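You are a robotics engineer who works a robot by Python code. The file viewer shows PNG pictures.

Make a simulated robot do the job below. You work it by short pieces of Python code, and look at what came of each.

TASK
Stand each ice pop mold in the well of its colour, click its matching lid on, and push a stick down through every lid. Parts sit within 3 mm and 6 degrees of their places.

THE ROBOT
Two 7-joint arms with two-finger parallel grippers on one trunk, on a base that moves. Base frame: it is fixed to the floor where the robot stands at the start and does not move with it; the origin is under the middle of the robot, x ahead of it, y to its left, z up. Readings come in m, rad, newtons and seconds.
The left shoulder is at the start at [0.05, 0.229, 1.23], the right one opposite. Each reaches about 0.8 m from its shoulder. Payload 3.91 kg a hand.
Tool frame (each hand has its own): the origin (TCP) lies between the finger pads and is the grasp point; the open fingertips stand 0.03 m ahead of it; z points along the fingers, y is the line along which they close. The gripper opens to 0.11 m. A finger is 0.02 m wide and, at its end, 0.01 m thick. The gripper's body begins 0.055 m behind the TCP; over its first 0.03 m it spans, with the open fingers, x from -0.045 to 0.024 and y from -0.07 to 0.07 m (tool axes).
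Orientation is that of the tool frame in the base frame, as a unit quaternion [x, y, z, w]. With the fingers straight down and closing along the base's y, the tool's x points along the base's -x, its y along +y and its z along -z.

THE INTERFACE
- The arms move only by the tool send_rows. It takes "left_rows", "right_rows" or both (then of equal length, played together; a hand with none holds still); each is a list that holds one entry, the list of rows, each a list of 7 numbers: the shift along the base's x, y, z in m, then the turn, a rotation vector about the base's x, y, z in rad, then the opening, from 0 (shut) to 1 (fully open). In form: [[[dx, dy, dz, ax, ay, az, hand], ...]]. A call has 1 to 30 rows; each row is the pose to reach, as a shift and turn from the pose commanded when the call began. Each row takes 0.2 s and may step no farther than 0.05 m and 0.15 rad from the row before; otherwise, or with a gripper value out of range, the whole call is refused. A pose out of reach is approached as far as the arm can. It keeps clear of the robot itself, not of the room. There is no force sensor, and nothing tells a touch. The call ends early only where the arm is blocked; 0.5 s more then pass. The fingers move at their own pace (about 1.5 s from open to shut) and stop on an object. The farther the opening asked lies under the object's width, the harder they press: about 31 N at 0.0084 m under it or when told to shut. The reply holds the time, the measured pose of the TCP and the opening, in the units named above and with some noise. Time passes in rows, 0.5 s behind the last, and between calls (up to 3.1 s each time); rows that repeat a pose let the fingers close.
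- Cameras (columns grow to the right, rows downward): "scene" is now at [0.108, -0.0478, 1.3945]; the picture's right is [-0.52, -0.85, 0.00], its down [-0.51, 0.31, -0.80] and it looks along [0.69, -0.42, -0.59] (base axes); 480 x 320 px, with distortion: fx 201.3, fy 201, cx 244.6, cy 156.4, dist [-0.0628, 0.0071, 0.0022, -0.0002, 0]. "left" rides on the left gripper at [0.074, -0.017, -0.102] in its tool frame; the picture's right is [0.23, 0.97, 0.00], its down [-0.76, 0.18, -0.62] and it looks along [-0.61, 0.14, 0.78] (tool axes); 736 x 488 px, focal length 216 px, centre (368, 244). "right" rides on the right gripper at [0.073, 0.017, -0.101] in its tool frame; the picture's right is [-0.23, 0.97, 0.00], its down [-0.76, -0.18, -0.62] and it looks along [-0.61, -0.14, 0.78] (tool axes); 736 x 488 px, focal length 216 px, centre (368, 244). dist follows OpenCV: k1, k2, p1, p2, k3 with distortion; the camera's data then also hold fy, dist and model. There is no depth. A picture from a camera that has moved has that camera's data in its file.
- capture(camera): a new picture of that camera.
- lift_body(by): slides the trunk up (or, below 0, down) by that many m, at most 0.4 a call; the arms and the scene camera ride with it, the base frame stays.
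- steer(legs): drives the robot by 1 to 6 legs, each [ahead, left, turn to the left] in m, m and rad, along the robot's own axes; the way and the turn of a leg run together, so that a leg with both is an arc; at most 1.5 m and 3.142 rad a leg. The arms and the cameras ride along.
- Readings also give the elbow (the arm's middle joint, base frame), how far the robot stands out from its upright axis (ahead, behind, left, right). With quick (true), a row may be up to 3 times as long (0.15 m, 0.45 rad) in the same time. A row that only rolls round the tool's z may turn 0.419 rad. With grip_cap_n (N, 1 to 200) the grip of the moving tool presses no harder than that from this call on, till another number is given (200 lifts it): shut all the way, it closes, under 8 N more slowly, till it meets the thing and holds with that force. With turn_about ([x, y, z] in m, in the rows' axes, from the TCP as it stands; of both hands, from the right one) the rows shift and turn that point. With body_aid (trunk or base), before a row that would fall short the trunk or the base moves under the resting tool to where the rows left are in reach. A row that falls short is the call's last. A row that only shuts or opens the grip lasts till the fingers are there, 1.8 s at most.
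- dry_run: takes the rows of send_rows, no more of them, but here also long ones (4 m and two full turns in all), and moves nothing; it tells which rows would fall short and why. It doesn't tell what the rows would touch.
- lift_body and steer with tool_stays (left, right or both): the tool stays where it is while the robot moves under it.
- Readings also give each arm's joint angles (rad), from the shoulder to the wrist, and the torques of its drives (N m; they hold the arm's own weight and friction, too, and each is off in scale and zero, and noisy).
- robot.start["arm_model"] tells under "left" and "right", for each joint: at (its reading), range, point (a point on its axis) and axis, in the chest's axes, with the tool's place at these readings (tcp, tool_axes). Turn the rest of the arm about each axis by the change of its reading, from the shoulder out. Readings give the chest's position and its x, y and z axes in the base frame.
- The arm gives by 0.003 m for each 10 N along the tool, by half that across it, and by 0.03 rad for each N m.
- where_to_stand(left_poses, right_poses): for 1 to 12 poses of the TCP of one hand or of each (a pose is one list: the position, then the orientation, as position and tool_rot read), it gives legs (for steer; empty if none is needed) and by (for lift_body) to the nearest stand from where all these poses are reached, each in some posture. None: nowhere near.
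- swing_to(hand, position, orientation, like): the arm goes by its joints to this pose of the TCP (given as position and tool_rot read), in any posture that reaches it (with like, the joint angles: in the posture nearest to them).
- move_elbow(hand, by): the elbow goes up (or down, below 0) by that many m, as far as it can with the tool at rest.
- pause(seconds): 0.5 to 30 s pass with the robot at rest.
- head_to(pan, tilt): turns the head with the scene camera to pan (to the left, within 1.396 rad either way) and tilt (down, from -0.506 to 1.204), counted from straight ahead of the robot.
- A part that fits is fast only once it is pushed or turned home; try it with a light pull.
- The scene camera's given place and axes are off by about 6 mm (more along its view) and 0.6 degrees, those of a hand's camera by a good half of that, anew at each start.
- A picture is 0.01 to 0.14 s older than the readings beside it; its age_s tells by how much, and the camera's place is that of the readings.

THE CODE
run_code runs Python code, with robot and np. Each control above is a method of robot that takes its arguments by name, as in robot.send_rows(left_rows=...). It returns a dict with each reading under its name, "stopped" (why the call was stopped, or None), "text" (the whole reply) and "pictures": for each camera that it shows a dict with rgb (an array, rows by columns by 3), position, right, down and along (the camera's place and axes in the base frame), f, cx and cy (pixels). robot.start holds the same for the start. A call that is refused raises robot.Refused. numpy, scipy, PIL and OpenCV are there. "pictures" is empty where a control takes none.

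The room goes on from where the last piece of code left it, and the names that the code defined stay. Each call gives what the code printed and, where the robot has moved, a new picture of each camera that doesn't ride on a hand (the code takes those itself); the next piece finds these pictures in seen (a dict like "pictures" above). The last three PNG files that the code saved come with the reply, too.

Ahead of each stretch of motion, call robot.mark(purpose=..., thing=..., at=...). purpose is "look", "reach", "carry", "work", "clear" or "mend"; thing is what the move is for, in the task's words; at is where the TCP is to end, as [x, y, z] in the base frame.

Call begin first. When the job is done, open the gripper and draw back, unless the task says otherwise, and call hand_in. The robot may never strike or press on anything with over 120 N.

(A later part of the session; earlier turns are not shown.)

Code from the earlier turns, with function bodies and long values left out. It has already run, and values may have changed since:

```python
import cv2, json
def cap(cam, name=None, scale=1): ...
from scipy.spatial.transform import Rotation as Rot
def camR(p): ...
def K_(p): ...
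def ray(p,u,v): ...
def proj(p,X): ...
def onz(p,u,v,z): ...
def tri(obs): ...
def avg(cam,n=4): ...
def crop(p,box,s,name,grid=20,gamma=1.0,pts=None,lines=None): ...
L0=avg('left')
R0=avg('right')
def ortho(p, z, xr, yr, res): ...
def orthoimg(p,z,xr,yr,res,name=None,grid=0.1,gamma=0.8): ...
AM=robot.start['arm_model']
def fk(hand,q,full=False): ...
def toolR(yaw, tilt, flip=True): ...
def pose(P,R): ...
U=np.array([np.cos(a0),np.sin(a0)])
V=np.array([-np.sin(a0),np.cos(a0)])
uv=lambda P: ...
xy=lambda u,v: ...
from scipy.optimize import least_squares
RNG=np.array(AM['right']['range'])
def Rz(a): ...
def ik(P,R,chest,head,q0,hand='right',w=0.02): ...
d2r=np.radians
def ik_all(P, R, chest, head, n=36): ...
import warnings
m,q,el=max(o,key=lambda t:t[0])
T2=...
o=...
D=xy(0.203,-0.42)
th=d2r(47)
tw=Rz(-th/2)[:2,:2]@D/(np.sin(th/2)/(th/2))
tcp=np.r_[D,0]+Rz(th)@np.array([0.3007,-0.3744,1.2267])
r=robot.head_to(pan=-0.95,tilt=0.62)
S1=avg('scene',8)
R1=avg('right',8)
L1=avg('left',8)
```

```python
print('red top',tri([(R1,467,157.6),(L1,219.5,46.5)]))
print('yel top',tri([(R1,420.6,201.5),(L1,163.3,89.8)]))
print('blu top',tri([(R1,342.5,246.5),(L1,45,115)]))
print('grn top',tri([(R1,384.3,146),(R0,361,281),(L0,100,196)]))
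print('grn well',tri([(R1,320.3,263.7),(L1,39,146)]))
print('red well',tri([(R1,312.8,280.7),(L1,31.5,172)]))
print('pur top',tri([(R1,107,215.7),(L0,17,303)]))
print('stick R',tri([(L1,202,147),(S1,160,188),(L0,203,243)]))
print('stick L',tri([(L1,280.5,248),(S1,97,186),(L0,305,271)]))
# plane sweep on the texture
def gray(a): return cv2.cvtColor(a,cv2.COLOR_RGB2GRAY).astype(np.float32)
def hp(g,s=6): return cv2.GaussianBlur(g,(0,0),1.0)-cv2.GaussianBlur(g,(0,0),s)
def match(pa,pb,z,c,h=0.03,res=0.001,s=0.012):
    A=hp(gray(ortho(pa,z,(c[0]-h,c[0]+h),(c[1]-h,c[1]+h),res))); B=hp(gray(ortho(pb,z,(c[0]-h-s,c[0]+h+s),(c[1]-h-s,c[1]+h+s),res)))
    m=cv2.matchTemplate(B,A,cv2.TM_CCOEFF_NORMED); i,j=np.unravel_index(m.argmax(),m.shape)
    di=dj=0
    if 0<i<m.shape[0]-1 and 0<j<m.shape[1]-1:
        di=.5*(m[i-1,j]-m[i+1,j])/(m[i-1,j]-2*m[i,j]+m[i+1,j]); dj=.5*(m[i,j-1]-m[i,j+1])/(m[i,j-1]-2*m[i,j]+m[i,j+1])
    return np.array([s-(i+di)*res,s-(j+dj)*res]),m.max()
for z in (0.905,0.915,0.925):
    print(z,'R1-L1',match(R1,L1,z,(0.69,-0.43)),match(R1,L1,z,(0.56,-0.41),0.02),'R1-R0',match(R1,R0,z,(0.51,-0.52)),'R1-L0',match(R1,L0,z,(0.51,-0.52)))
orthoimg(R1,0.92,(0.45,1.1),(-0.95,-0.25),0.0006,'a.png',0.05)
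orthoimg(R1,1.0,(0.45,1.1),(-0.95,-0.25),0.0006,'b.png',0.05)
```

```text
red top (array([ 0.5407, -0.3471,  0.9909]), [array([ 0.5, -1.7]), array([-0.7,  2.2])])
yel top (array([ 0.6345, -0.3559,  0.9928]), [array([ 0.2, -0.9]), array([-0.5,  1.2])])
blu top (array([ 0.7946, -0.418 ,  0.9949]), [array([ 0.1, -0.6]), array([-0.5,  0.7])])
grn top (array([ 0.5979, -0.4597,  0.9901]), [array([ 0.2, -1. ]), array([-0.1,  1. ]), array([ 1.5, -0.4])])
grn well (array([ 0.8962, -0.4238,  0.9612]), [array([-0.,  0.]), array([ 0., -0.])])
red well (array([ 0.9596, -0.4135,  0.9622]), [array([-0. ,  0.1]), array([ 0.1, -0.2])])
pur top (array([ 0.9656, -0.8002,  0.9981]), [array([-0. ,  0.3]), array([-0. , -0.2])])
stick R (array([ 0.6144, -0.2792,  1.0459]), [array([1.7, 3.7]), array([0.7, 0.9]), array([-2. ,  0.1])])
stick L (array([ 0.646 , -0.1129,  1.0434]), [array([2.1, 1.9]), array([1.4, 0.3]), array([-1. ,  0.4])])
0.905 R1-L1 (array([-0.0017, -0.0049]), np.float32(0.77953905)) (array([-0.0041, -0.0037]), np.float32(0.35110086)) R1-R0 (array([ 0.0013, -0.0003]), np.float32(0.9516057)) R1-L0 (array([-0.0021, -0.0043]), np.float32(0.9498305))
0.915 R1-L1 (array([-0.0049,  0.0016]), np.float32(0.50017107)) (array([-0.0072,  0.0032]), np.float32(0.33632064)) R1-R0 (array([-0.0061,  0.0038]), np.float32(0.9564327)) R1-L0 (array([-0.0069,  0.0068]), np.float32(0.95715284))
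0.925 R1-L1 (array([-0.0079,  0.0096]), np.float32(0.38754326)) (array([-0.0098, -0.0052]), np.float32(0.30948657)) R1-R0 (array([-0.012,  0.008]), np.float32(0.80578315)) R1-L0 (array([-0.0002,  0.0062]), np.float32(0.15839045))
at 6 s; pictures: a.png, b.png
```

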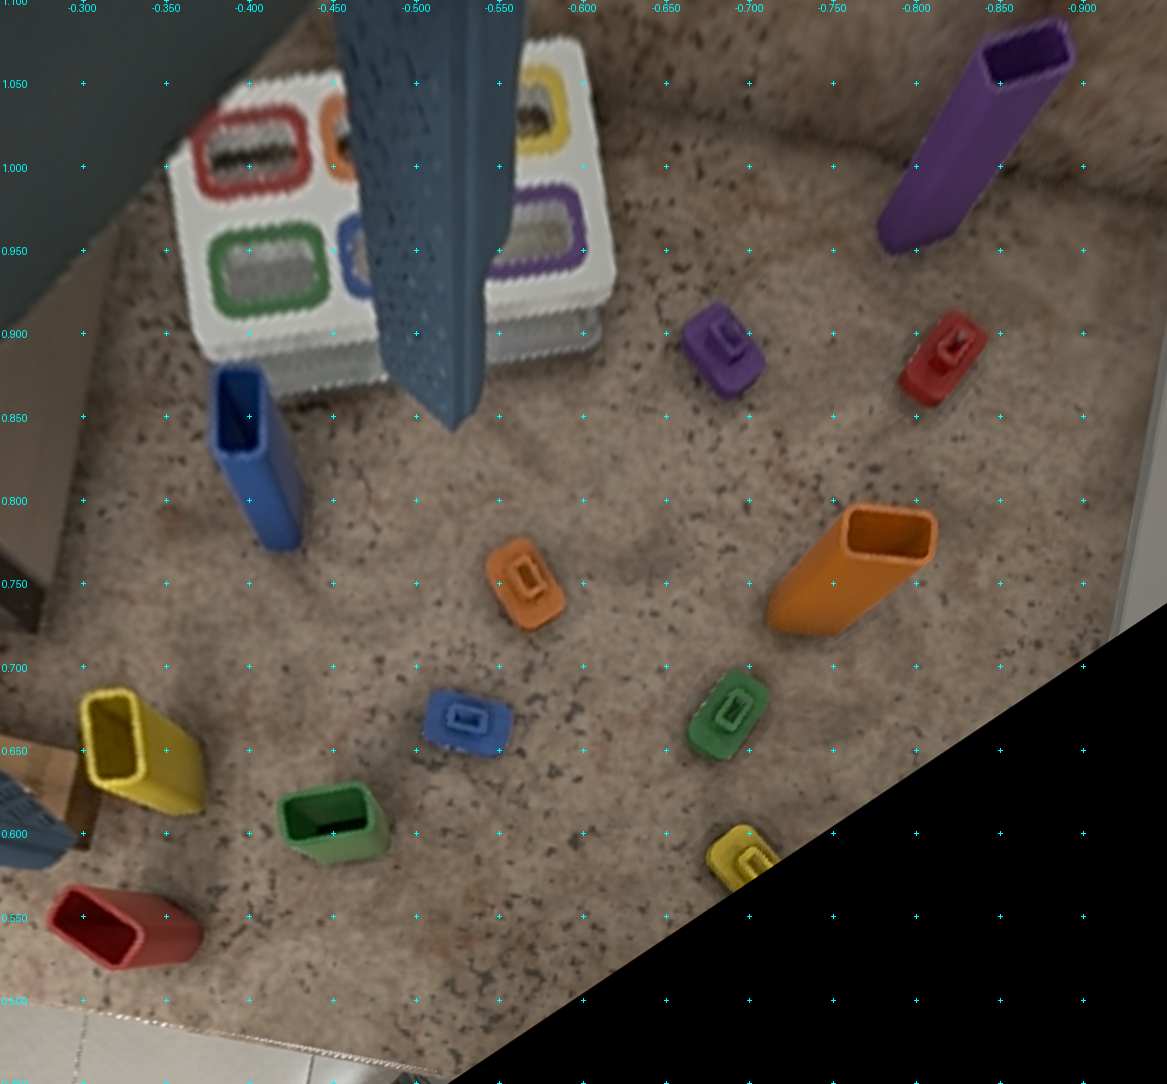

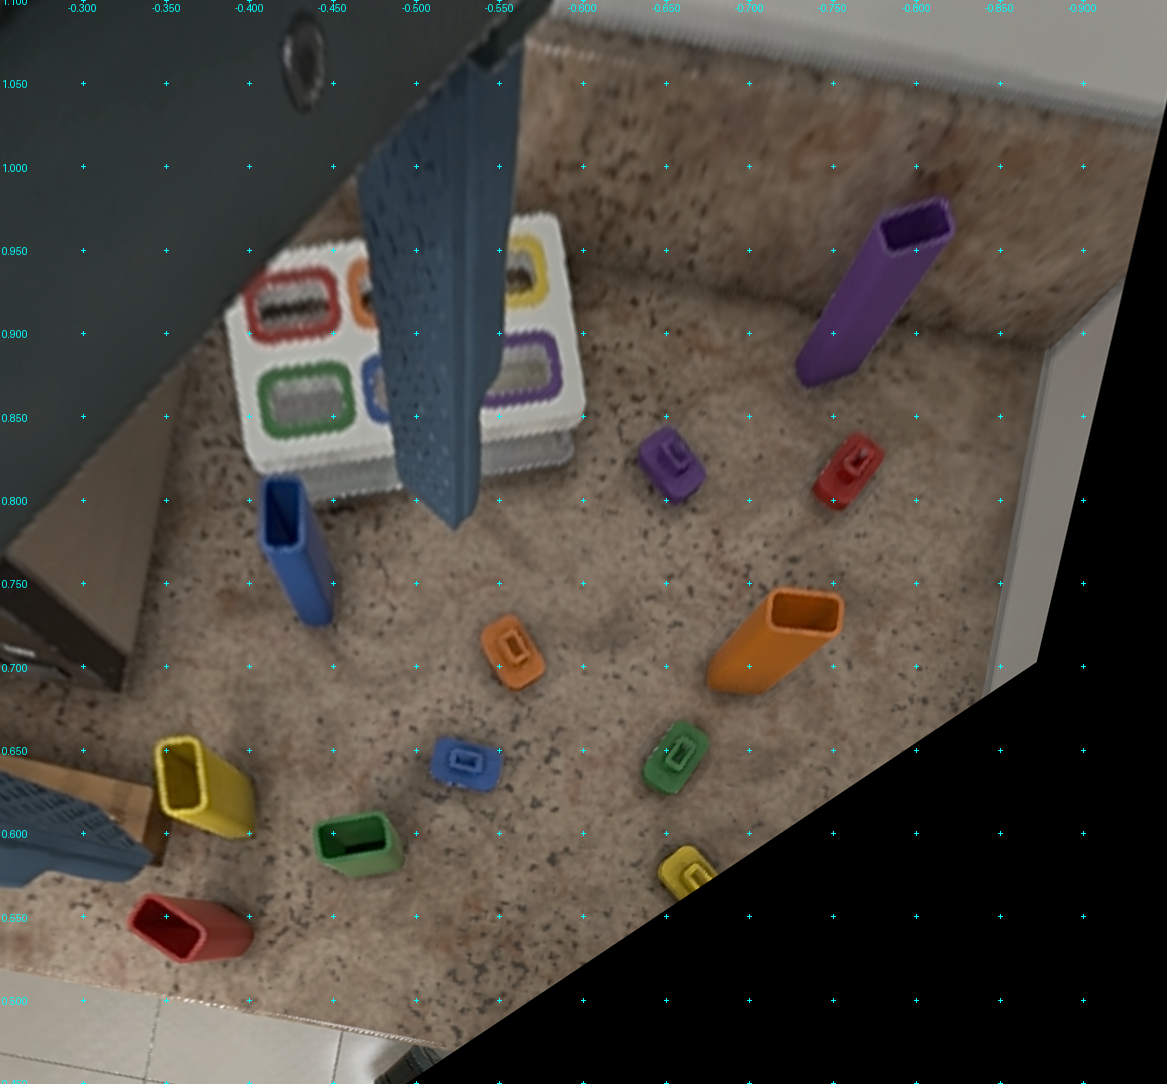

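```python
r=robot.capture(camera='right'); print(r['text']); print(r.keys())
def toolpose(r,h='right'): return np.array(r[h+'_position']),Rot.from_quat(r[h+'_tool_rot']).as_matrix()
Xs=[]
for i in range(12):
    r=robot.capture(camera='right'); p=r['pictures']['right']; P,T=toolpose(r)
    Xs.append(np.r_[T.T@(p['position']-P),Rot.from_matrix(T.T@camR(p)).as_rotvec(),P,Rot.from_matrix(T).as_quat()])
Xs=np.array(Xs); print(Xs.mean(0)); print((Xs.std(0)*1000))
CT=Xs.mean(0)[:3]; CR=Rot.from_rotvec(Xs.mean(0)[3:6]).as_matrix(); print(CR)
def mkcam(P,T,rgb=None,ct=None,cr=None):
    ct=CT if ct is None else ct; cr=CR if cr is None else cr
    M=T@cr
    return dict(position=P+T@ct,right=M[:,0],down=M[:,1],along=M[:,2],f=216.3,cx=368.,cy=244.,rgb=rgb)
Ct=mkcam(np.zeros(3),np.eye(3),R1['rgb'])
def fing(w):
    L=[]
    for s in(1,-1):
        y=s*w/2
        L.append(proj(Ct,[[.01,y,-.04],[.01,y,.03],[-.01,y,.03],[-.01,y,-.04]]))
        L.append(proj(Ct,[[.01,y,.03],[.01,y+s*.01,.03],[.01,y+s*.01,0.0]]))
    return L
crop(Ct,(220,200,330,310),9,'a.png',10,0.6,lines=fing(0.11));crop(Ct,(435,170,555,275),9,'b.png',10,0.6,lines=fing(0.11))
crop(S1,(195,60,280,150),10,'c.png',10,0.7)
```

```text
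taken
dict_keys(['stopped', 'text', 'taken', 'pictures'])
Traceback (most recent call last):
  File "code12", line 6, in <module>
    r=robot.capture(camera='right'); p=r['pictures']['right']; P,T=toolpose(r)
                                                                   ~~~~~~~~^^^
  File "code12", line 3, in toolpose
    def toolpose(r,h='right'): return np.array(r[h+'_position']),Rot.from_quat(r[h+'_tool_rot']).as_matrix()
                                               ~^^^^^^^^^^^^^^^
KeyError: 'right_position'
at 6 s; pictures: none, as the robot has not moved
```

```python
print(r['taken'],r['pictures']['right'].keys())
d=robot.dry_run(right_rows=[[[0,0,0.0,0,0,0,1]]]); print(d)
Xs=[]
for i in range(10):
    p=robot.capture(camera='right')['pictures']['right']; Xs.append(np.r_[p['position'],p['right'],p['down'],p['along']])
Xs=np.array(Xs); print(Xs.mean(0)); print(Xs.std(0)*1000)
for p,P,q in((R0,robot.start['right_position'],robot.start['right_tool_rot']),(R1,[0.6029,-0.4851,1.228],[-0.398,0.917,-0.001,0.0])):
    T=Rot.from_quat(q).as_matrix(); print(T.T@(p['position']-np.array(P)),'\n',(T.T@camR(p)).T)
import re
print(robot.start['text'])
```

```text
dict_keys(['position', 'right', 'down', 'along', 'f', 'cx', 'cy', 'age_s', 'rgb'])
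{'stopped': None, 'text': 'every row is in reach', 'every row is in reach': '', 'pictures': {}}
[ 0.5407 -0.5262  1.3279 -0.5561  0.8311 -0.0022  0.6484  0.4355  0.6244  0.5199  0.3457 -0.7812]
[0. 0. 0. 0. 0. 0. 0. 0. 0. 0. 0. 0.]
[ 0.0719  0.0177 -0.1005] 
 [[-0.226   0.9741 -0.0004]
 [-0.7599 -0.1766 -0.6256]
 [-0.6095 -0.141   0.7802]]
[ 0.0726  0.0172 -0.0999] 
 [[-0.2273  0.9738  0.0003]
 [-0.7605 -0.1773 -0.6246]
 [-0.6082 -0.1422  0.7809]]
t: 0.0
left_position: [0.4143, -0.0448, 1.2208]
left_tool_rot: [0.0, 1.0, 0.0, 0.0]
left_grip_width: 0.1099
left_joint angles: [2.054, 0.098, -1.602, 1.412, -1.098, 1.662, -1.813]
left_joint torques: [11.86, 2.37, 5.0, -2.9, -0.02, -0.02, 0.1]
left_elbow: [0.3266, 0.2432, 1.3734]
right_position: [0.3007, -0.3744, 1.2267]
right_tool_rot: [0.0, 1.0, -0.001, -0.001]
right_grip_width: 0.1099
right_joint angles: [-0.002, 1.796, 0.541, 2.072, -1.091, 1.909, -2.494]
right_joint torques: [5.31, 8.56, 3.22, -1.85, 0.05, -0.11, -0.14]
right_elbow: [0.0677, -0.5285, 1.3093]
trunk travel left (down, up): [-0.45, 0.053]
robot x, y, heading: [-0.0005, -0.0002, 0.003]
stands out: [0.459, 0.295, 0.295, 0.597]
chest position: [-0.0, -0.0012, 1.23]
chest axes: [[1.0, 0.0, 0.0], [0.0, 1.0, 0.0], [0.0, 0.0, 1.0]]
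head pan, tilt: [-0.546, 0.635]
at 6 s; pictures: scene
```

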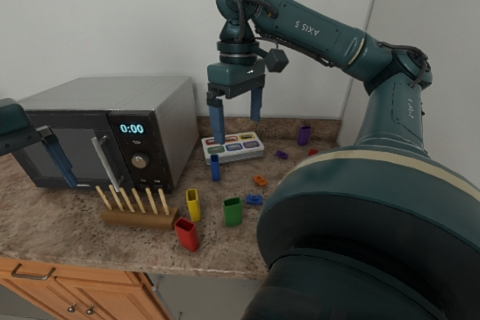

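```python
CT=np.array([0.0727,0.0173,-0.1005]); 
M=np.array([[-0.2267,0.974,0.0],[-0.7602,-0.177,-0.6251],[-0.6088,-0.1416,0.7806]]).T; u_,s_,v_=np.linalg.svd(M); CR=u_@v_
def mkcam(P,T,rgb=None,ct=None,cr=None):
    ct=CT if ct is None else ct; cr=CR if cr is None else cr
    M=T@cr
    return dict(position=P+T@ct,right=M[:,0],down=M[:,1],along=M[:,2],f=216.3,cx=368.,cy=244.,rgb=rgb)
Ct=mkcam(np.zeros(3),np.eye(3),R1['rgb'])
def fing(C,w):
    L=[]
    for s in(1,-1):
        y=s*w/2
        L.append(proj(C,[[.01,y,-.04],[.01,y,.03],[-.01,y,.03],[-.01,y,-.04]]))
        L.append(proj(C,[[.01,y,.03],[.01,y+s*.01,.03],[.01,y+s*.01,0.0]]))
    return L
crop(Ct,(220,200,330,310),9,'a.png',10,0.6,lines=fing(Ct,0.11));crop(Ct,(435,170,555,275),9,'b.png',10,0.6,lines=fing(Ct,0.11))
crop(S1,(195,60,280,150),10,'c.png',10,0.7)
```

```text
at 6 s; pictures: a.png, b.png, c.png
```

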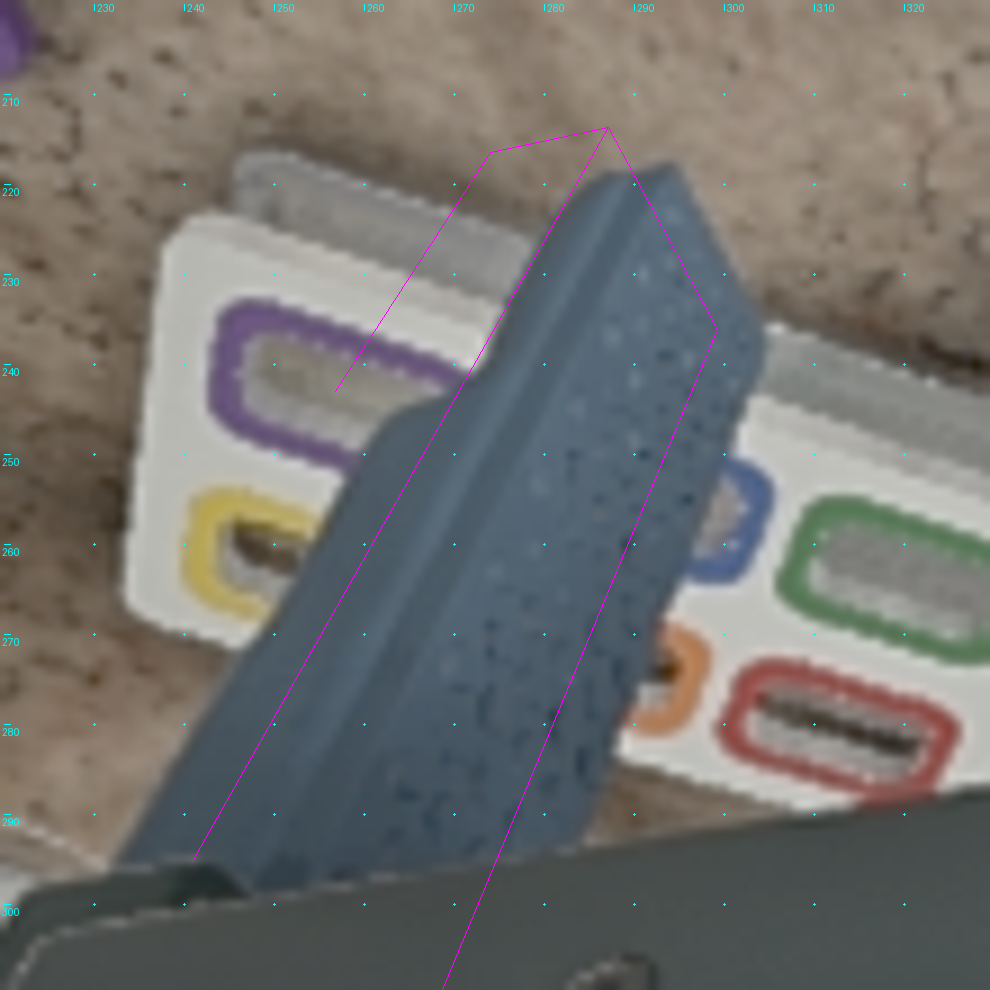

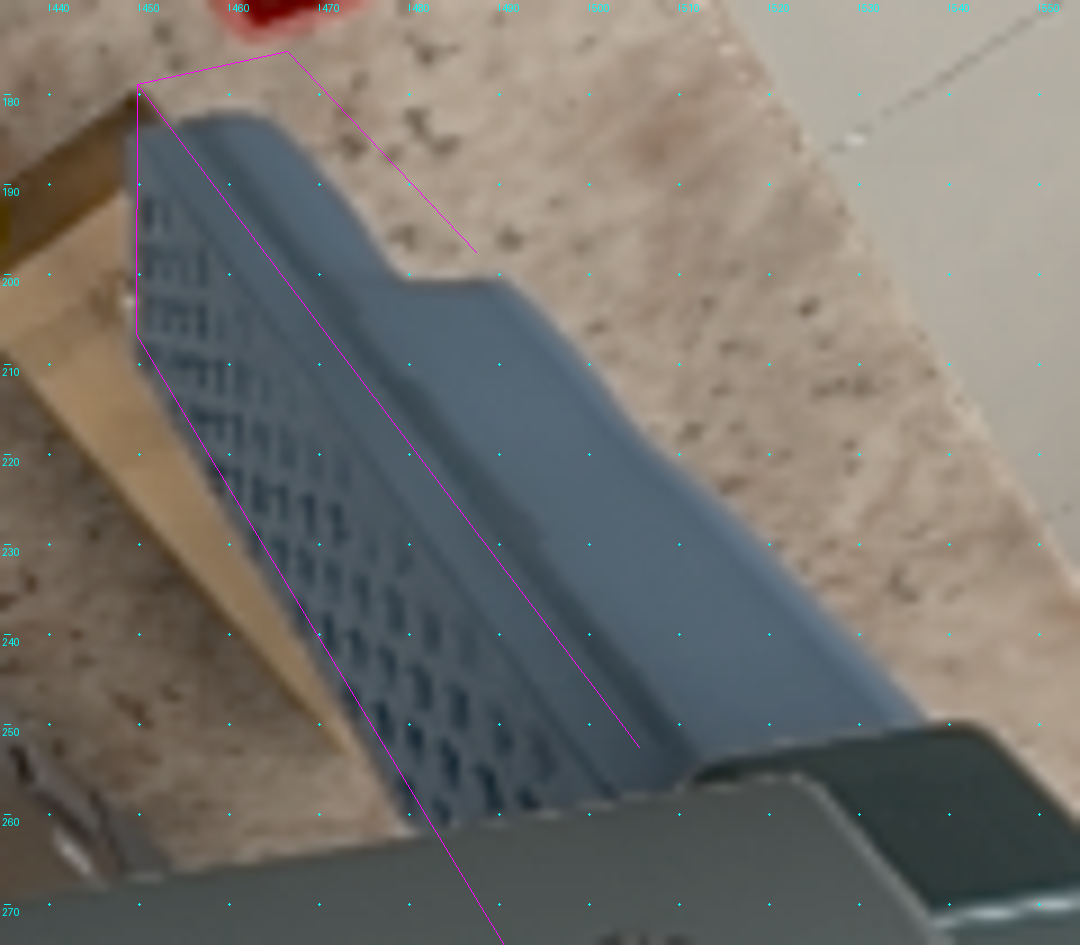

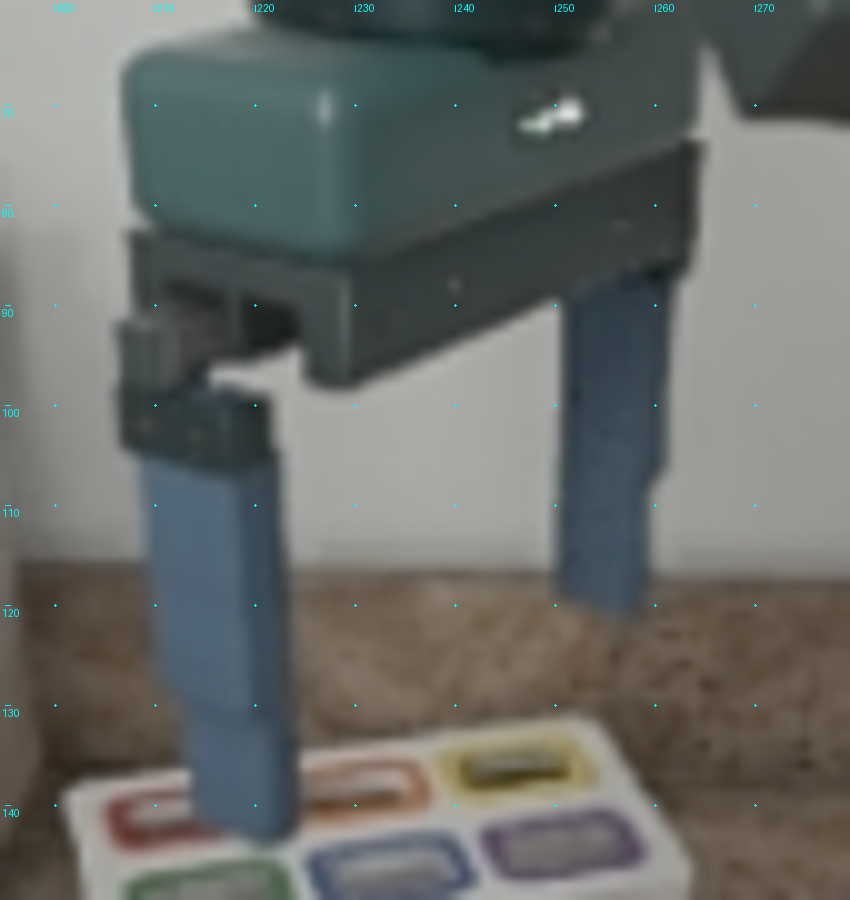

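```python
from scipy.spatial.transform import Slerp
GT=CT.copy(); GR=CR.copy()   # mount as given
# first correction from the finger corners
obs=[((1,-.055),(294.3,217.3)),((-1,-.055),(304.8,237.5)),((1,.055),(448.3,183.2)),((-1,.055),(448.7,207))]
edg=[((-1,-.055),(284.5,291)),((-1,.055),(479.7,262)),((1,.055),(503.5,258))]
def fres(x,hw):
    C=mkcam(np.zeros(3),np.eye(3),None,GT+x[:3],Rot.from_rotvec(x[3:6]).as_matrix()@GR); r=[]
    for (s,y),o in obs: r+=list(proj(C,[s*hw,y,.03])[0]-o)
    for (s,y),o in edg:
        a,b=proj(C,[[s*hw,y,.03],[s*hw,y,-.03]]); d=(b-a)/np.linalg.norm(b-a); e=np.array(o)-a; r.append(d[0]*e[1]-d[1]*e[0])
    return np.array(r)
s=least_squares(lambda x:np.r_[fres(x,x[6])/0.6,x[:3]/0.004,x[3:6]/0.006],np.r_[np.zeros(6),0.01],x_scale=0.001); print(s.x*1000,fres(s.x,s.x[6]).round(1))
DX=s.x[:6].copy()
def setmount(x):
    global CT,CR,DX
    DX=np.array(x); CT=GT+DX[:3]; CR=Rot.from_rotvec(DX[3:6]).as_matrix()@GR
setmount(DX)
VIEWS=[];LOG=[]
def tool_from(p):
    T=camR(p)@GR.T; return np.array(p['position'])-T@GT,T
def look(n=3,tag=''):
    p=avg('right',n); P,T=tool_from(p); v=dict(P=P,T=T,rgb=p['rgb'],tag=tag,w=ST.get('w')); VIEWS.append(v); return cam(v)
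def cam(v): 
    c=mkcam(v['P'],v['T'],v['rgb']); c['P']=v['P']; c['T']=v['T']; return c
ST={'w':0.11,'g':1.0}
for p,t in((R0,'R0'),(R1,'R1')):
    P,T=tool_from(p); VIEWS.append(dict(P=P,T=T,rgb=p['rgb'],tag=t,w=.11))
def now(): return tool_from(robot.capture(camera='right')['pictures']['right'])
def plan(wps,P0,T0,g0,smooth=3):
    # wps: (P,T,opening_m or None, speed factor); returns a list of (P,T,g)
    ts=[0];Ps=[P0];Rs=[T0];gs=[g0]
    for w in wps:
        P,T,g,sp=(list(w)+[None,1.0][len(w)-2:])[:4]; P=np.array(P,float); T=Rs[-1] if T is None else T
        dt=max(np.linalg.norm(P-Ps[-1])/(0.046*sp),Rot.from_matrix(T@Rs[-1].T).magnitude()/0.14,0.3)
        ts.append(ts[-1]+dt);Ps.append(P);Rs.append(T);gs.append(gs[-1] if g is None else g/0.11)
    n=int(np.ceil(ts[-1]-1e-6)); ts=np.array(ts)*n/ts[-1]
    sl=Slerp(ts,Rot.from_matrix(np.array(Rs))); Ps=np.array(Ps); out=[]
    for k in range(1,n+smooth):
        tt=np.clip(k-np.linspace(0,smooth-1,4*(smooth-1)+1),0,ts[-1])
        P=np.array([np.interp(tt,ts,Ps[:,i]).mean() for i in range(3)])
        out.append((P,sl(tt).mean().as_matrix(),float(np.clip(np.interp(min(k,ts[-1]),ts,gs),0,1))))
    return out
def torows(path,P0,T0):
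    rows=[];prev=np.zeros(3)
    for P,T,g in path:
        rv=Rot.from_matrix(T@T0.T).as_rotvec(); a=np.linalg.norm(rv)
        if a>1:
            alt=rv*(a-2*np.pi)/a
            if np.linalg.norm(alt-prev)<np.linalg.norm(rv-prev): rv=alt
        prev=rv; rows.append([float(v) for v in np.r_[P-P0,rv,g]])
    return rows
def report(r):
    LOG.append(r); ST['w']=r['right_grip_width']; ST['q']=np.array(r['right_joint angles']); ST['r']=r
    P,T=now(); ST['P']=P;ST['T']=T
    Pr=np.array(r['right_position']); ST.setdefault('dm',[]).append(np.r_[T.T@(Pr-P),T.T@(Rot.from_quat(r['right_tool_rot'])*Rot.from_matrix(T).inv()).as_rotvec()])
    el=np.array(r['right_elbow'])
    print('t',r['t'],'stopped',r['stopped'],'P',P,'w',r['right_grip_width'],'q',ST['q'].round(2),'elbow',el,'v %.3f'%uv(el)[1],'chest',r['chest position'],'tau',r['right_joint torques'])
    if 'cP' in ST: print('  err to cmd mm',((P-ST['cP'])*1000).round(1),'deg',np.degrees(Rot.from_matrix(T@ST['cT'].T).as_rotvec()).round(2))
    extra=[l for l in r['text'].split('\n') if not re.match(r'(t:|left_|right_|trunk travel|robot x|stands out|chest|head pan)',l)]
    if extra: print('  ',extra)
def go(wps,dry=False,smooth=3,hold=0,**kw):
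    P0,T0=ST['cP'],ST['cT']
    path=plan(wps,P0,T0,ST['g'],smooth); path+=[path[-1]]*hold
    if dry:
        rows=torows(path,P0,T0)
        if len(rows)>30: rows=[rows[int(i)] for i in np.linspace(0,len(rows)-1,30).round()]
        print(len(path),'rows:',robot.dry_run(right_rows=[rows])['text']); return path
    while path:
        part=path[:30]; path=path[30:]
        r=robot.send_rows(right_rows=[torows(part,ST['cP'],ST['cT'])],**kw)
        ST['cP'],ST['cT'],ST['g']=part[-1]; report(r)
        if r['stopped']: print('STOPPED'); break
    return r
def grip(w,cap=None):
    kw={} if cap is None else {'grip_cap_n':cap}
    r=robot.send_rows(right_rows=[[[0,0,0,0,0,0,float(w/0.11)]]],**kw); ST['g']=w/0.11; report(r); return r
def mark(p,t,at): robot.mark(purpose=p,thing=t,at=[float(v) for v in at])
ST['cP'],ST['cT']=now(); print(ST['cP'],ST['cT'])
def tcp_for(G,T,a=0.02): return np.array(G,float)-a*T[:,2]
Tg=toolR(d2r(187),d2r(25)); Pg=tcp_for([0.597,-0.460,0.98],Tg)
path=go([(Pg+[0,0,0.075],Tg,0.07)],dry=True)
CH=np.array([0.1235,-0.4479,1.2302]);HD=0.8175
def follow(path,q,w=0.05):
    for P,T,g in path:
        q,e,el=ik(P,T,CH,HD,q,w=w); print(P.round(3),q.round(2),'%.4f'%e,el.round(2),'v %.2f'%uv(el)[1])
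    return q
follow(path+[(Pg,Tg,0)],np.array(AM['right']['at']))
```

```text
[ 5.1502 -0.7218 -5.6034 -3.5686  0.7496  7.2858  9.5064] [-0.3 -0.4 -0.1 -0.3  0.  -0.1 -0.1  0.9  0.   1.  -0.5]
[ 0.6031 -0.4852  1.2273] [[-0.6834 -0.73    0.0005]
 [-0.73    0.6834 -0.0024]
 [ 0.0014 -0.002  -1.    ]]
8 rows: every row is in reach
[ 0.603 -0.484  1.22 ] [-0.01  1.79  0.53  2.07 -1.09  1.9  -2.47] 0.0000 [ 0.56 -0.76  1.31] v -0.65
[ 0.603 -0.481  1.202] [-0.06  1.79  0.49  2.07 -1.09  1.87 -2.39] 0.0000 [ 0.56 -0.76  1.31] v -0.65
[ 0.604 -0.476  1.176] [-0.12  1.8   0.45  2.06 -1.08  1.82 -2.3 ] 0.0000 [ 0.56 -0.75  1.31] v -0.64
[ 0.604 -0.472  1.15 ] [-0.19  1.81  0.41  2.04 -1.07  1.75 -2.22] 0.0000 [ 0.57 -0.75  1.31] v -0.64
[ 0.605 -0.468  1.125] [-0.27  1.83  0.38  2.01 -1.05  1.68 -2.15] 0.0000 [ 0.57 -0.74  1.31] v -0.63
[ 0.605 -0.463  1.099] [-0.37  1.85  0.36  1.98 -1.01  1.61 -2.09] 0.0000 [ 0.58 -0.73  1.31] v -0.62
[ 0.605 -0.46   1.08 ] [-0.44  1.87  0.34  1.95 -0.98  1.55 -2.05] 0.0000 [ 0.58 -0.73  1.31] v -0.62
[ 0.605 -0.459  1.073] [-0.47  1.87  0.34  1.93 -0.97  1.53 -2.04] 0.0000 [ 0.58 -0.72  1.31] v -0.61
[ 0.605 -0.459  0.998] [-0.71  1.91  0.33  1.91 -1.03  1.31 -2.11] 0.0001 [ 0.59 -0.7   1.3 ] v -0.59
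at 6 s; pictures: scene
```

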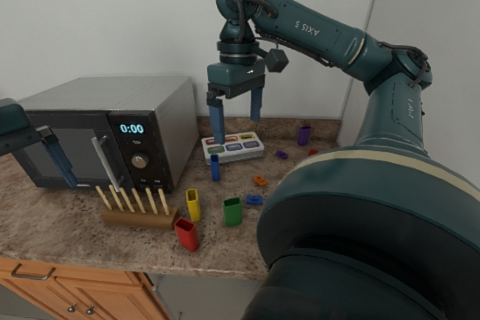

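```python
mark('reach','green mold',Pg)
go([(Pg+[0,0,0.07],Tg,0.07)])
c=look(4,'green hover'); crop(c,(0,0,736,330),2,'a.png',40,0.8)
```

```text
t 8.1 stopped None P [ 0.6045 -0.458   1.0692] w 0.0698 q [-0.47  1.89  0.32  1.94 -0.97  1.5  -2.04] elbow [ 0.5826 -0.7199  1.3144] v -0.608 chest [0.1247, -0.448, 1.2297] tau [8.45, 7.38, 3.68, -0.51, 0.26, 0.05, -0.15]
  err to cmd mm [-0.9  1.   1. ] deg [-0.14 -0.07 -0.18]
   ["right joints allow a turn about the tool's z of: [5.585, -1.047]"]
at 8 s; pictures: scene, a.png
```

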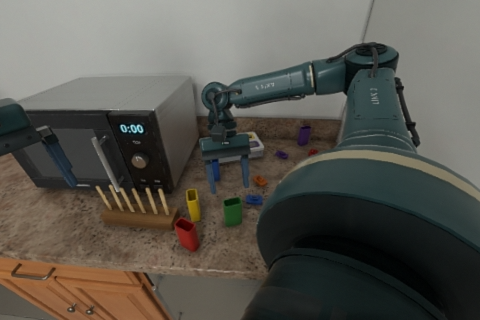

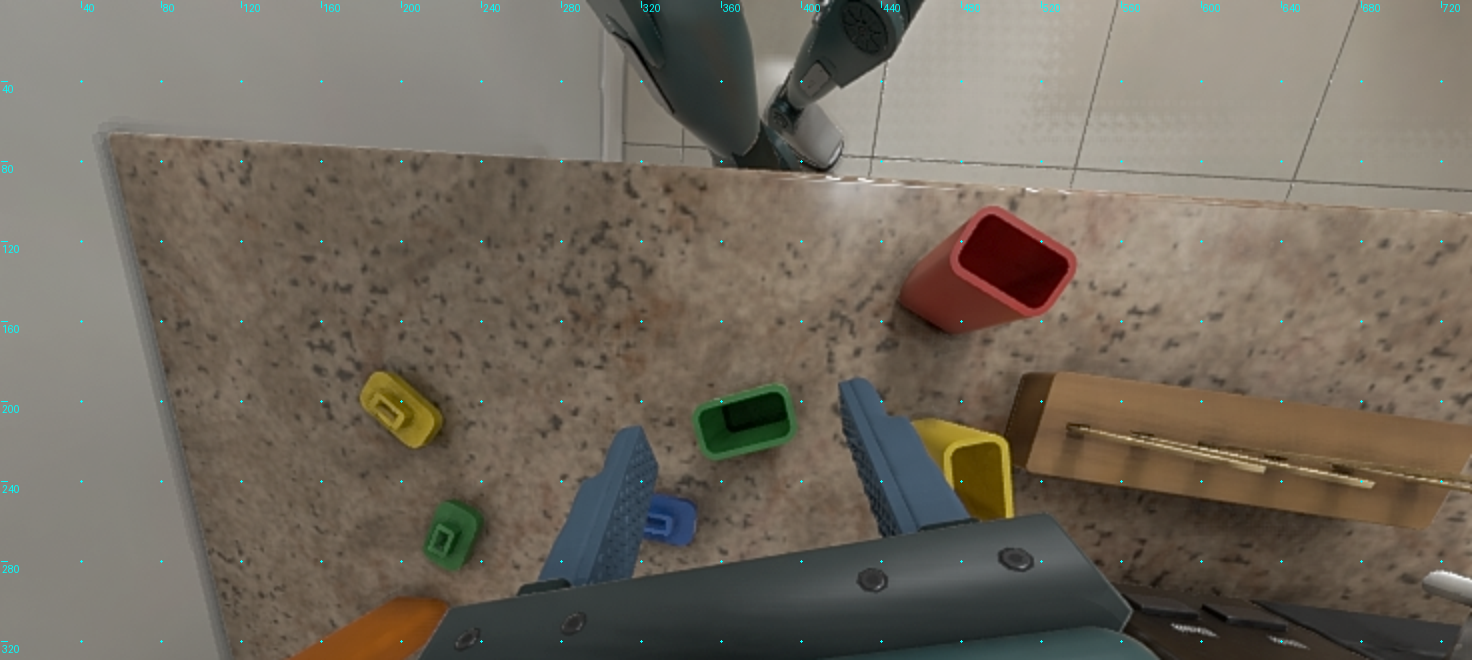

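```python
ZC=0.911
def gripmask(w):
    m=np.ones((488,736),np.uint8)
    cv2.fillPoly(m,[np.array([[185,355],[215,290],[560,245],[580,300],[680,420],[680,488],[125,488],[130,440]])],0)
    C=mkcam(np.zeros(3),np.eye(3))
    for s in(1,-1):
        pts=[[x,s*(w/2+y),z] for x in(-.014,.016) for y in(-.004,.022) for z in(.034,-.06)]
        cv2.fillConvexPoly(m,cv2.convexHull(proj(C,pts).astype(np.int32)),0)
    return m
XR=(0.40,1.12);YR=(-0.95,0.0);RES=0.001
def vortho(v):
    c=cam(v); o=ortho(c,ZC,XR,YR,RES)
    m=gripmask(v['w'])*255; c2=dict(c); c2['rgb']=m; mk=ortho(c2,ZC,XR,YR,RES)>250
    xs=np.arange(XR[1],XR[0],-RES)[:,None]; ys=np.arange(YR[1],YR[0],-RES)[None,:]
    uu=xs*U[0]+ys*U[1]; vv=xs*V[0]+ys*V[1]
    mk&=(uu>0.545)&(uu<1.11)&(vv>-0.76)&~((uu>0.76)&(vv>-0.145))
    f=cv2.GaussianBlur(o.astype(np.float32),(0,0),1.5)+1; r=f[...,0]/f[...,1]; b=f[...,2]/f[...,1]
    mk&=(r>1.03)&(r<1.38)&(b>0.70)&(b<0.98)
    dist=np.sqrt((xs-c['position'][0])**2+(ys-c['position'][1])**2)/(c['position'][2]-ZC); mk&=dist<1.6
    return hp(gray(o),5),mk
MATCH={}
def pairmatch(i,j,O,h=14,s=7,step=20,thr=0.75):
    A,ma=O[i];B,mb=O[j]; ok=cv2.erode((ma&mb).astype(np.uint8),np.ones((2*h+3,2*h+3),np.uint8)); out=[]
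    ci,cj=cam(VIEWS[i]),cam(VIEWS[j])
    for a in range(h+s,A.shape[0]-h-s-1,step):
        for b in range(h+s,A.shape[1]-h-s-1,step):
            if not ok[a,b]: continue
            m=cv2.matchTemplate(B[a-h-s:a+h+s+1,b-h-s:b+h+s+1],A[a-h:a+h+1,b-h:b+h+1],cv2.TM_CCOEFF_NORMED)
            k,l=np.unravel_index(m.argmax(),m.shape)
            if m[k,l]<thr or k in(0,2*s) or l in(0,2*s): continue
            dk=.5*(m[k-1,l]-m[k+1,l])/(m[k-1,l]-2*m[k,l]+m[k+1,l]); dl=.5*(m[k,l-1]-m[k,l+1])/(m[k,l-1]-2*m[k,l]+m[k,l+1])
            Pa=[XR[1]-a*RES,YR[1]-b*RES,ZC]; Pb=[XR[1]-(a+k+dk-s)*RES,YR[1]-(b+l+dl-s)*RES,ZC]
            out.append(np.r_[proj(ci,Pa)[0],proj(cj,Pb)[0]])
    return np.array(out)
def back(c,uv_,z):
    uv_=np.atleast_2d(uv_); d=np.c_[(uv_[:,0]-c['cx'])/c['f'],(uv_[:,1]-c['cy'])/c['f'],np.ones(len(uv_))]@np.stack([c['right'],c['down'],c['along']],0)
    return c['position']+d*((z-c['position'][2])/d[:,2])[:,None]
def calib(idx,redo=False,sp=0.0003,sr=0.0007,usef=True,apply=True,fing_w=0.0):
    global ZC
    need=[(i,j) for i in idx for j in idx if i<j and (redo or (i,j) not in MATCH)]
    O={i:vortho(VIEWS[i]) for i in set(sum(need,()))}
    for i,j in need: MATCH[i,j]=pairmatch(i,j,O)
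    prs=[(i,j) for i in idx for j in idx if i<j and len(MATCH[i,j])>=3]
    def res(x,show=False):
        ct=GT+x[:3]; cr=Rot.from_rotvec(x[3:6]).as_matrix()@GR; cs={};pr=[]
        for n,i in enumerate(idx):
            e=x[10+6*n:16+6*n]; v=VIEWS[i]; k=10 if i==0 else 1
            cs[i]=mkcam(v['P']+e[:3],Rot.from_rotvec(e[3:]).as_matrix()@v['T'],None,ct,cr); cs[i]['f']=216.3*(1+x[7]); cs[i]['cx']=367.5; cs[i]['cy']=243.5
            cs[i]['cx']=368.+x[8]*1000; cs[i]['cy']=244.+x[9]*1000
            pr+=[e[:3]/sp/k,e[3:]/sr/k]
        r=[]
        for i,j in prs:
            m=MATCH[i,j]; d=(back(cs[i],m[:,:2],x[6])-back(cs[j],m[:,2:],x[6]))[:,:2]
            if show: print(i,j,len(m),'mean',(np.median(d,0)*1000).round(2),'mad',(np.median(abs(d),0)*1000).round(2))
            r.append(d.ravel()/0.0004*min(1,np.sqrt(30/len(m))))
        return np.concatenate(r+pr+[x[:3]/0.005,x[3:6]/0.007,[x[7]/(0.002 if usef else 1e-6)],x[8:10]/1e-6,fres(x,0.0095)*fing_w])
    x0=np.r_[DX,ZC,0,0,0,np.zeros(6*len(idx))]
    s=least_squares(res,x0,x_scale=0.001,loss='soft_l1',f_scale=1.5)
    cov=np.linalg.inv(s.jac.T@s.jac)
    print('mount',(s.x[:6]*1000).round(2),'zc %.4f'%s.x[6],'df %.4f'%s.x[7],'sd',(np.sqrt(np.diag(cov))[:8]*1000).round(2))
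    if len(prs)<12: res(s.x,True)
    print('view errs mm/mrad\n',(s.x[10:].reshape(-1,6)*1000).round(2))
    if apply: setmount(s.x[:6]); ZC=s.x[6]
    return s
s=calib([0,1,2],usef=False); s=calib([0,1,2],redo=True,usef=False)
```

```text
mount [ 4.33  3.3  -4.82  2.37 -0.95  6.23] zc 0.9074 df -0.0000 sd [1.18 2.67 4.42 2.64 1.76 4.32 4.28 0.  ]
0 1 43 mean [ 0.01 -0.01] mad [0.1  0.05]
0 2 45 mean [0.01 0.02] mad [0.08 0.07]
1 2 72 mean [ 0.01 -0.01] mad [0.06 0.07]
view errs mm/mrad
 [[-2.37 -0.84  0.08  1.31  1.18  0.93]
 [-0.03  0.01 -0.06  0.11  0.08 -0.51]
 [ 0.05 -0.    0.06  0.01  0.    0.47]]
mount [ 4.1   3.56 -4.83  3.49 -1.01  5.3 ] zc 0.9072 df -0.0000 sd [1.19 2.71 4.43 2.76 1.81 4.35 4.27 0.  ]
0 1 48 mean [ 0.03 -0.01] mad [0.07 0.06]
0 2 42 mean [-0.   -0.01] mad [0.05 0.06]
1 2 70 mean [0. 0.] mad [0.04 0.04]
view errs mm/mrad
 [[-2.26 -0.47 -0.35  0.65  1.45  0.13]
 [-0.03  0.01 -0.06  0.08  0.09 -0.44]
 [ 0.05 -0.01  0.06 -0.   -0.03  0.42]]
at 8 s; pictures: none, as the robot has not moved
```

```python
s=calib([0,1,2],usef=False,fing_w=1.0); print(fres(DX,0.0095).round(1))
from scipy.ndimage import map_coordinates
def rrect(a,b,r,n=64):
    # half length a, half width b, corner radius r -> points, outward normals
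    pts=[];nr=[]
    nl=max(2,int(n*0.2));ns=max(2,int(n*0.1));nc=max(2,int(n*0.1))
    for sx,sy,a0_ in((1,1,0),(-1,1,90),(-1,-1,180),(1,-1,270)):
        for t in np.radians(a0_+(np.arange(nc)+.5)*90/nc):
            pts.append([sx*(a-r)+r*np.cos(t),sy*(b-r)+r*np.sin(t)]); nr.append([np.cos(t),np.sin(t)])
        if a0_ in(0,180):
            for t in (np.arange(nl)+.5)/nl: pts.append([sx*(a-r)*(1-2*t),sy*b]); nr.append([0,sy])
        else:
            for t in (np.arange(ns)+.5)/ns: pts.append([sx*a,sy*(b-r)*(1-2*t)]); nr.append([sx,0])
    return np.array(pts),np.array(nr,float)
def place(p2,x,y,z,yaw,R=None):
    M=Rz(yaw) if R is None else R@Rz(yaw)
    return np.c_[p2,np.zeros(len(p2))]@M.T+[x,y,z]
def edges(img,uv0,uv1,k,sign,mask=None):
    # search along the image normal; sign=+1: img rises outward
    t=np.roll(uv0,-1,0)-np.roll(uv0,1,0); n=np.c_[t[:,1],-t[:,0]]; n/=np.linalg.norm(n,axis=1)[:,None]+1e-9
    n*=np.sign(((uv1-uv0)*n).sum(1))[:,None]
    ss=np.arange(-k-.5,k+.51,0.25); Q=uv0[:,None]+n[:,None]*ss[None,:,None]
    I=map_coordinates(img,[Q[...,1],Q[...,0]],order=3,mode='nearest',prefilter=False)
    g=(I[:,4:]-I[:,:-4])*sign; sg=ss[2:-2]; j=g.argmax(1); N=np.arange(len(j)); jj=np.clip(j,1,g.shape[1]-2)
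    den=g[N,jj-1]-2*g[N,jj]+g[N,jj+1]; d=np.where(den<0,.5*(g[N,jj-1]-g[N,jj+1])/np.minimum(den,-1e-9),0)
    off=sg[jj]+np.clip(d,-1,1)*.25; st=g[N,j]*((j>0)&(j<g.shape[1]-1))
    E=uv0+n*off[:,None]
    inb=(E[:,0]>2)&(E[:,0]<733)&(E[:,1]>2)&(E[:,1]<485); st=st*inb
    if mask is not None: st=st*mask[np.clip(E[:,1].round().astype(int),0,487),np.clip(E[:,0].round().astype(int),0,735)]
    return E,n,st
def fitmodel(cams,model,x0,free,ks=(5,3,2,1.5),prior=None,thr=0.25,verbose=True):
    # model(x,c) -> list of (P,Pout,img,sign,visible)
    x=dict(x0)
    for k in ks:
        D=[]
        for ci,c in enumerate(cams):
            for li,(P,Po,img,sg,vis) in enumerate(model(x,c)):
                E,n,st=edges(img,proj(c,P),proj(c,Po),k,sg,c.get('mask'))
                st=st*(1 if vis is None else vis)
                if (st>0).sum()<3: continue
                ok=st>thr*np.percentile(st[st>0],75); D.append((ci,li,E,n,ok))
        def res(z):
            xx=dict(x); xx.update(zip(free,z)); M=[model(xx,c) for c in cams]; r=[]
            for ci,li,E,n,ok in D: r.append((((proj(cams[ci],M[ci][li][0])-E)*n).sum(1))[ok])
            if prior: r.append([(xx[p]-m)/sd*0.3 for p,(m,sd) in prior.items()])
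            return np.concatenate(r)
        s=least_squares(res,[x[f] for f in free],x_scale=0.001,loss='cauchy',f_scale=0.4); x.update(zip(free,s.x))
    x['rms']=float(np.median(abs(s.fun))*1.48); x['n']=len(s.fun); x['D']=D
    if verbose: print({k:(round(float(np.degrees(v)),2) if k in('yaw','rx','ry') else round(float(v),4)) for k,v in x.items() if k in free or k in('rms','n')})
    return x
def chans(c):
    if 'lum' not in c:
        f=c['rgb'].astype(np.float32); c['lum']=np.log(f.sum(2)/3+12); c['lg']=np.log(f+8)
    return c
def colimg(c,col):
    chans(c); key='c_'+col
    if key not in c:
        f=c['rgb'].astype(np.float32); r,g,b=f[...,0],f[...,1],f[...,2]
        c[key]={'green':g-.5*(r+b),'red':r-.5*(g+b)*1.25,'blue':b-r*.85,'yellow':.5*(r+g)-b*1.35,'orange':r-b*1.45,'purple':.5*(r+b)-g*1.05}[col]
    return c[key]
MOLD=dict(a=0.023,b=0.0135,r=0.006,wall=0.003)
def tiltR(x): return Rot.from_rotvec([x.get('rx',0),x.get('ry',0),0]).as_matrix()
def rim_model(x,c):
    chans(c); R=tiltR(x); out=[]
    p,n=rrect(x['a']-x['wall'],x['b']-x['wall'],max(x['r']-x['wall'],0.001))
    out.append((place(p,x['x'],x['y'],x['z'],x['yaw'],R),place(p+n*.001,x['x'],x['y'],x['z'],x['yaw'],R),c['lum'],1,None))
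    p,n=rrect(x['a'],x['b'],x['r']); P=place(p,x['x'],x['y'],x['z'],x['yaw'],R); Po=place(p+n*.001,x['x'],x['y'],x['z'],x['yaw'],R)
    vis=(((c['position']-P)*(Po-P)).sum(1)<0)
    out.append((P,Po,colimg(c,x['col']),-1,vis))
    return out
def show(c,model,x,name,s=6,pad=25,gamma=0.7,extra=[]):
    L=[proj(c,np.r_[m[0],m[0][:1]]) for m in model(x,c)]+[proj(c,e) for e in extra]; A=np.concatenate(L)
    box=(int(max(0,A[:,0].min()-pad)),int(max(0,A[:,1].min()-pad)),int(min(736,A[:,0].max()+pad)),int(min(488,A[:,1].max()+pad)))
    s=max(2,min(s,int(1400/(box[2]-box[0]))))
    crop(c,box,s,name,20,gamma,lines=L)
def V_(i):
    c=cam(VIEWS[i]); c['mask']=gripmask(VIEWS[i]['w']); return c
c1,c2=V_(1),V_(2)
OBJ={}
for col,(x,y,yw) in dict(green=(0.595,-0.464,97),red=(0.539,-0.352,59.5)).items():
    f=fitmodel([c1,c2],rim_model,dict(MOLD,x=x,y=y,z=0.993,yaw=d2r(yw),col=col),['x','y','z','yaw'],ks=(5,4,3))
    f=fitmodel([c1,c2],rim_model,f,['x','y','z','yaw','a','b','r','wall'],ks=(2,1.5,1.5)); OBJ[col]=f
show(c2,rim_model,OBJ['green'],'a.png',9);show(c2,rim_model,OBJ['red'],'b.png',8,45); crop(c2,(500,170,736,290),6,'c.png',20,0.8)
```

```text
mount [ 5.07  0.09 -6.23 -1.37  1.79 11.89] zc 0.9097 df -0.0000 sd [0.43 0.37 0.73 1.8  1.48 3.22 1.31 0.  ]
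0 1 48 mean [ 0.02 -0.02] mad [0.07 0.06]
0 2 42 mean [0.01 0.  ] mad [0.05 0.04]
1 2 70 mean [0.03 0.01] mad [0.05 0.04]
view errs mm/mrad
 [[-0.07  1.08  0.49 -2.69 -1.03  0.37]
 [-0.34 -0.03 -0.13  0.1   0.54 -0.8 ]
 [ 0.34  0.02  0.12 -0.09 -0.29  0.91]]
[-0.  -0.4  0.2 -0.4 -0.5 -0.5 -0.5  0.5  0.1  0.7 -1.2]
{'x': 0.5957, 'y': -0.4631, 'z': 0.9963, 'yaw': 99.66, 'rms': 0.5078, 'n': 194.0}
{'a': 0.0238, 'b': 0.0139, 'r': 0.0085, 'wall': 0.0033, 'x': 0.5956, 'y': -0.4629, 'z': 0.9952, 'yaw': 99.05, 'rms': 0.2859, 'n': 195.0}
{'x': 0.5411, 'y': -0.3482, 'z': 0.9971, 'yaw': 55.09, 'rms': 0.3473, 'n': 142.0}
{'a': 0.0234, 'b': 0.0137, 'r': 0.008, 'wall': 0.0032, 'x': 0.541, 'y': -0.3484, 'z': 0.9972, 'yaw': 55.09, 'rms': 0.0757, 'n': 143.0}
at 8 s; pictures: a.png, b.png, c.png
```

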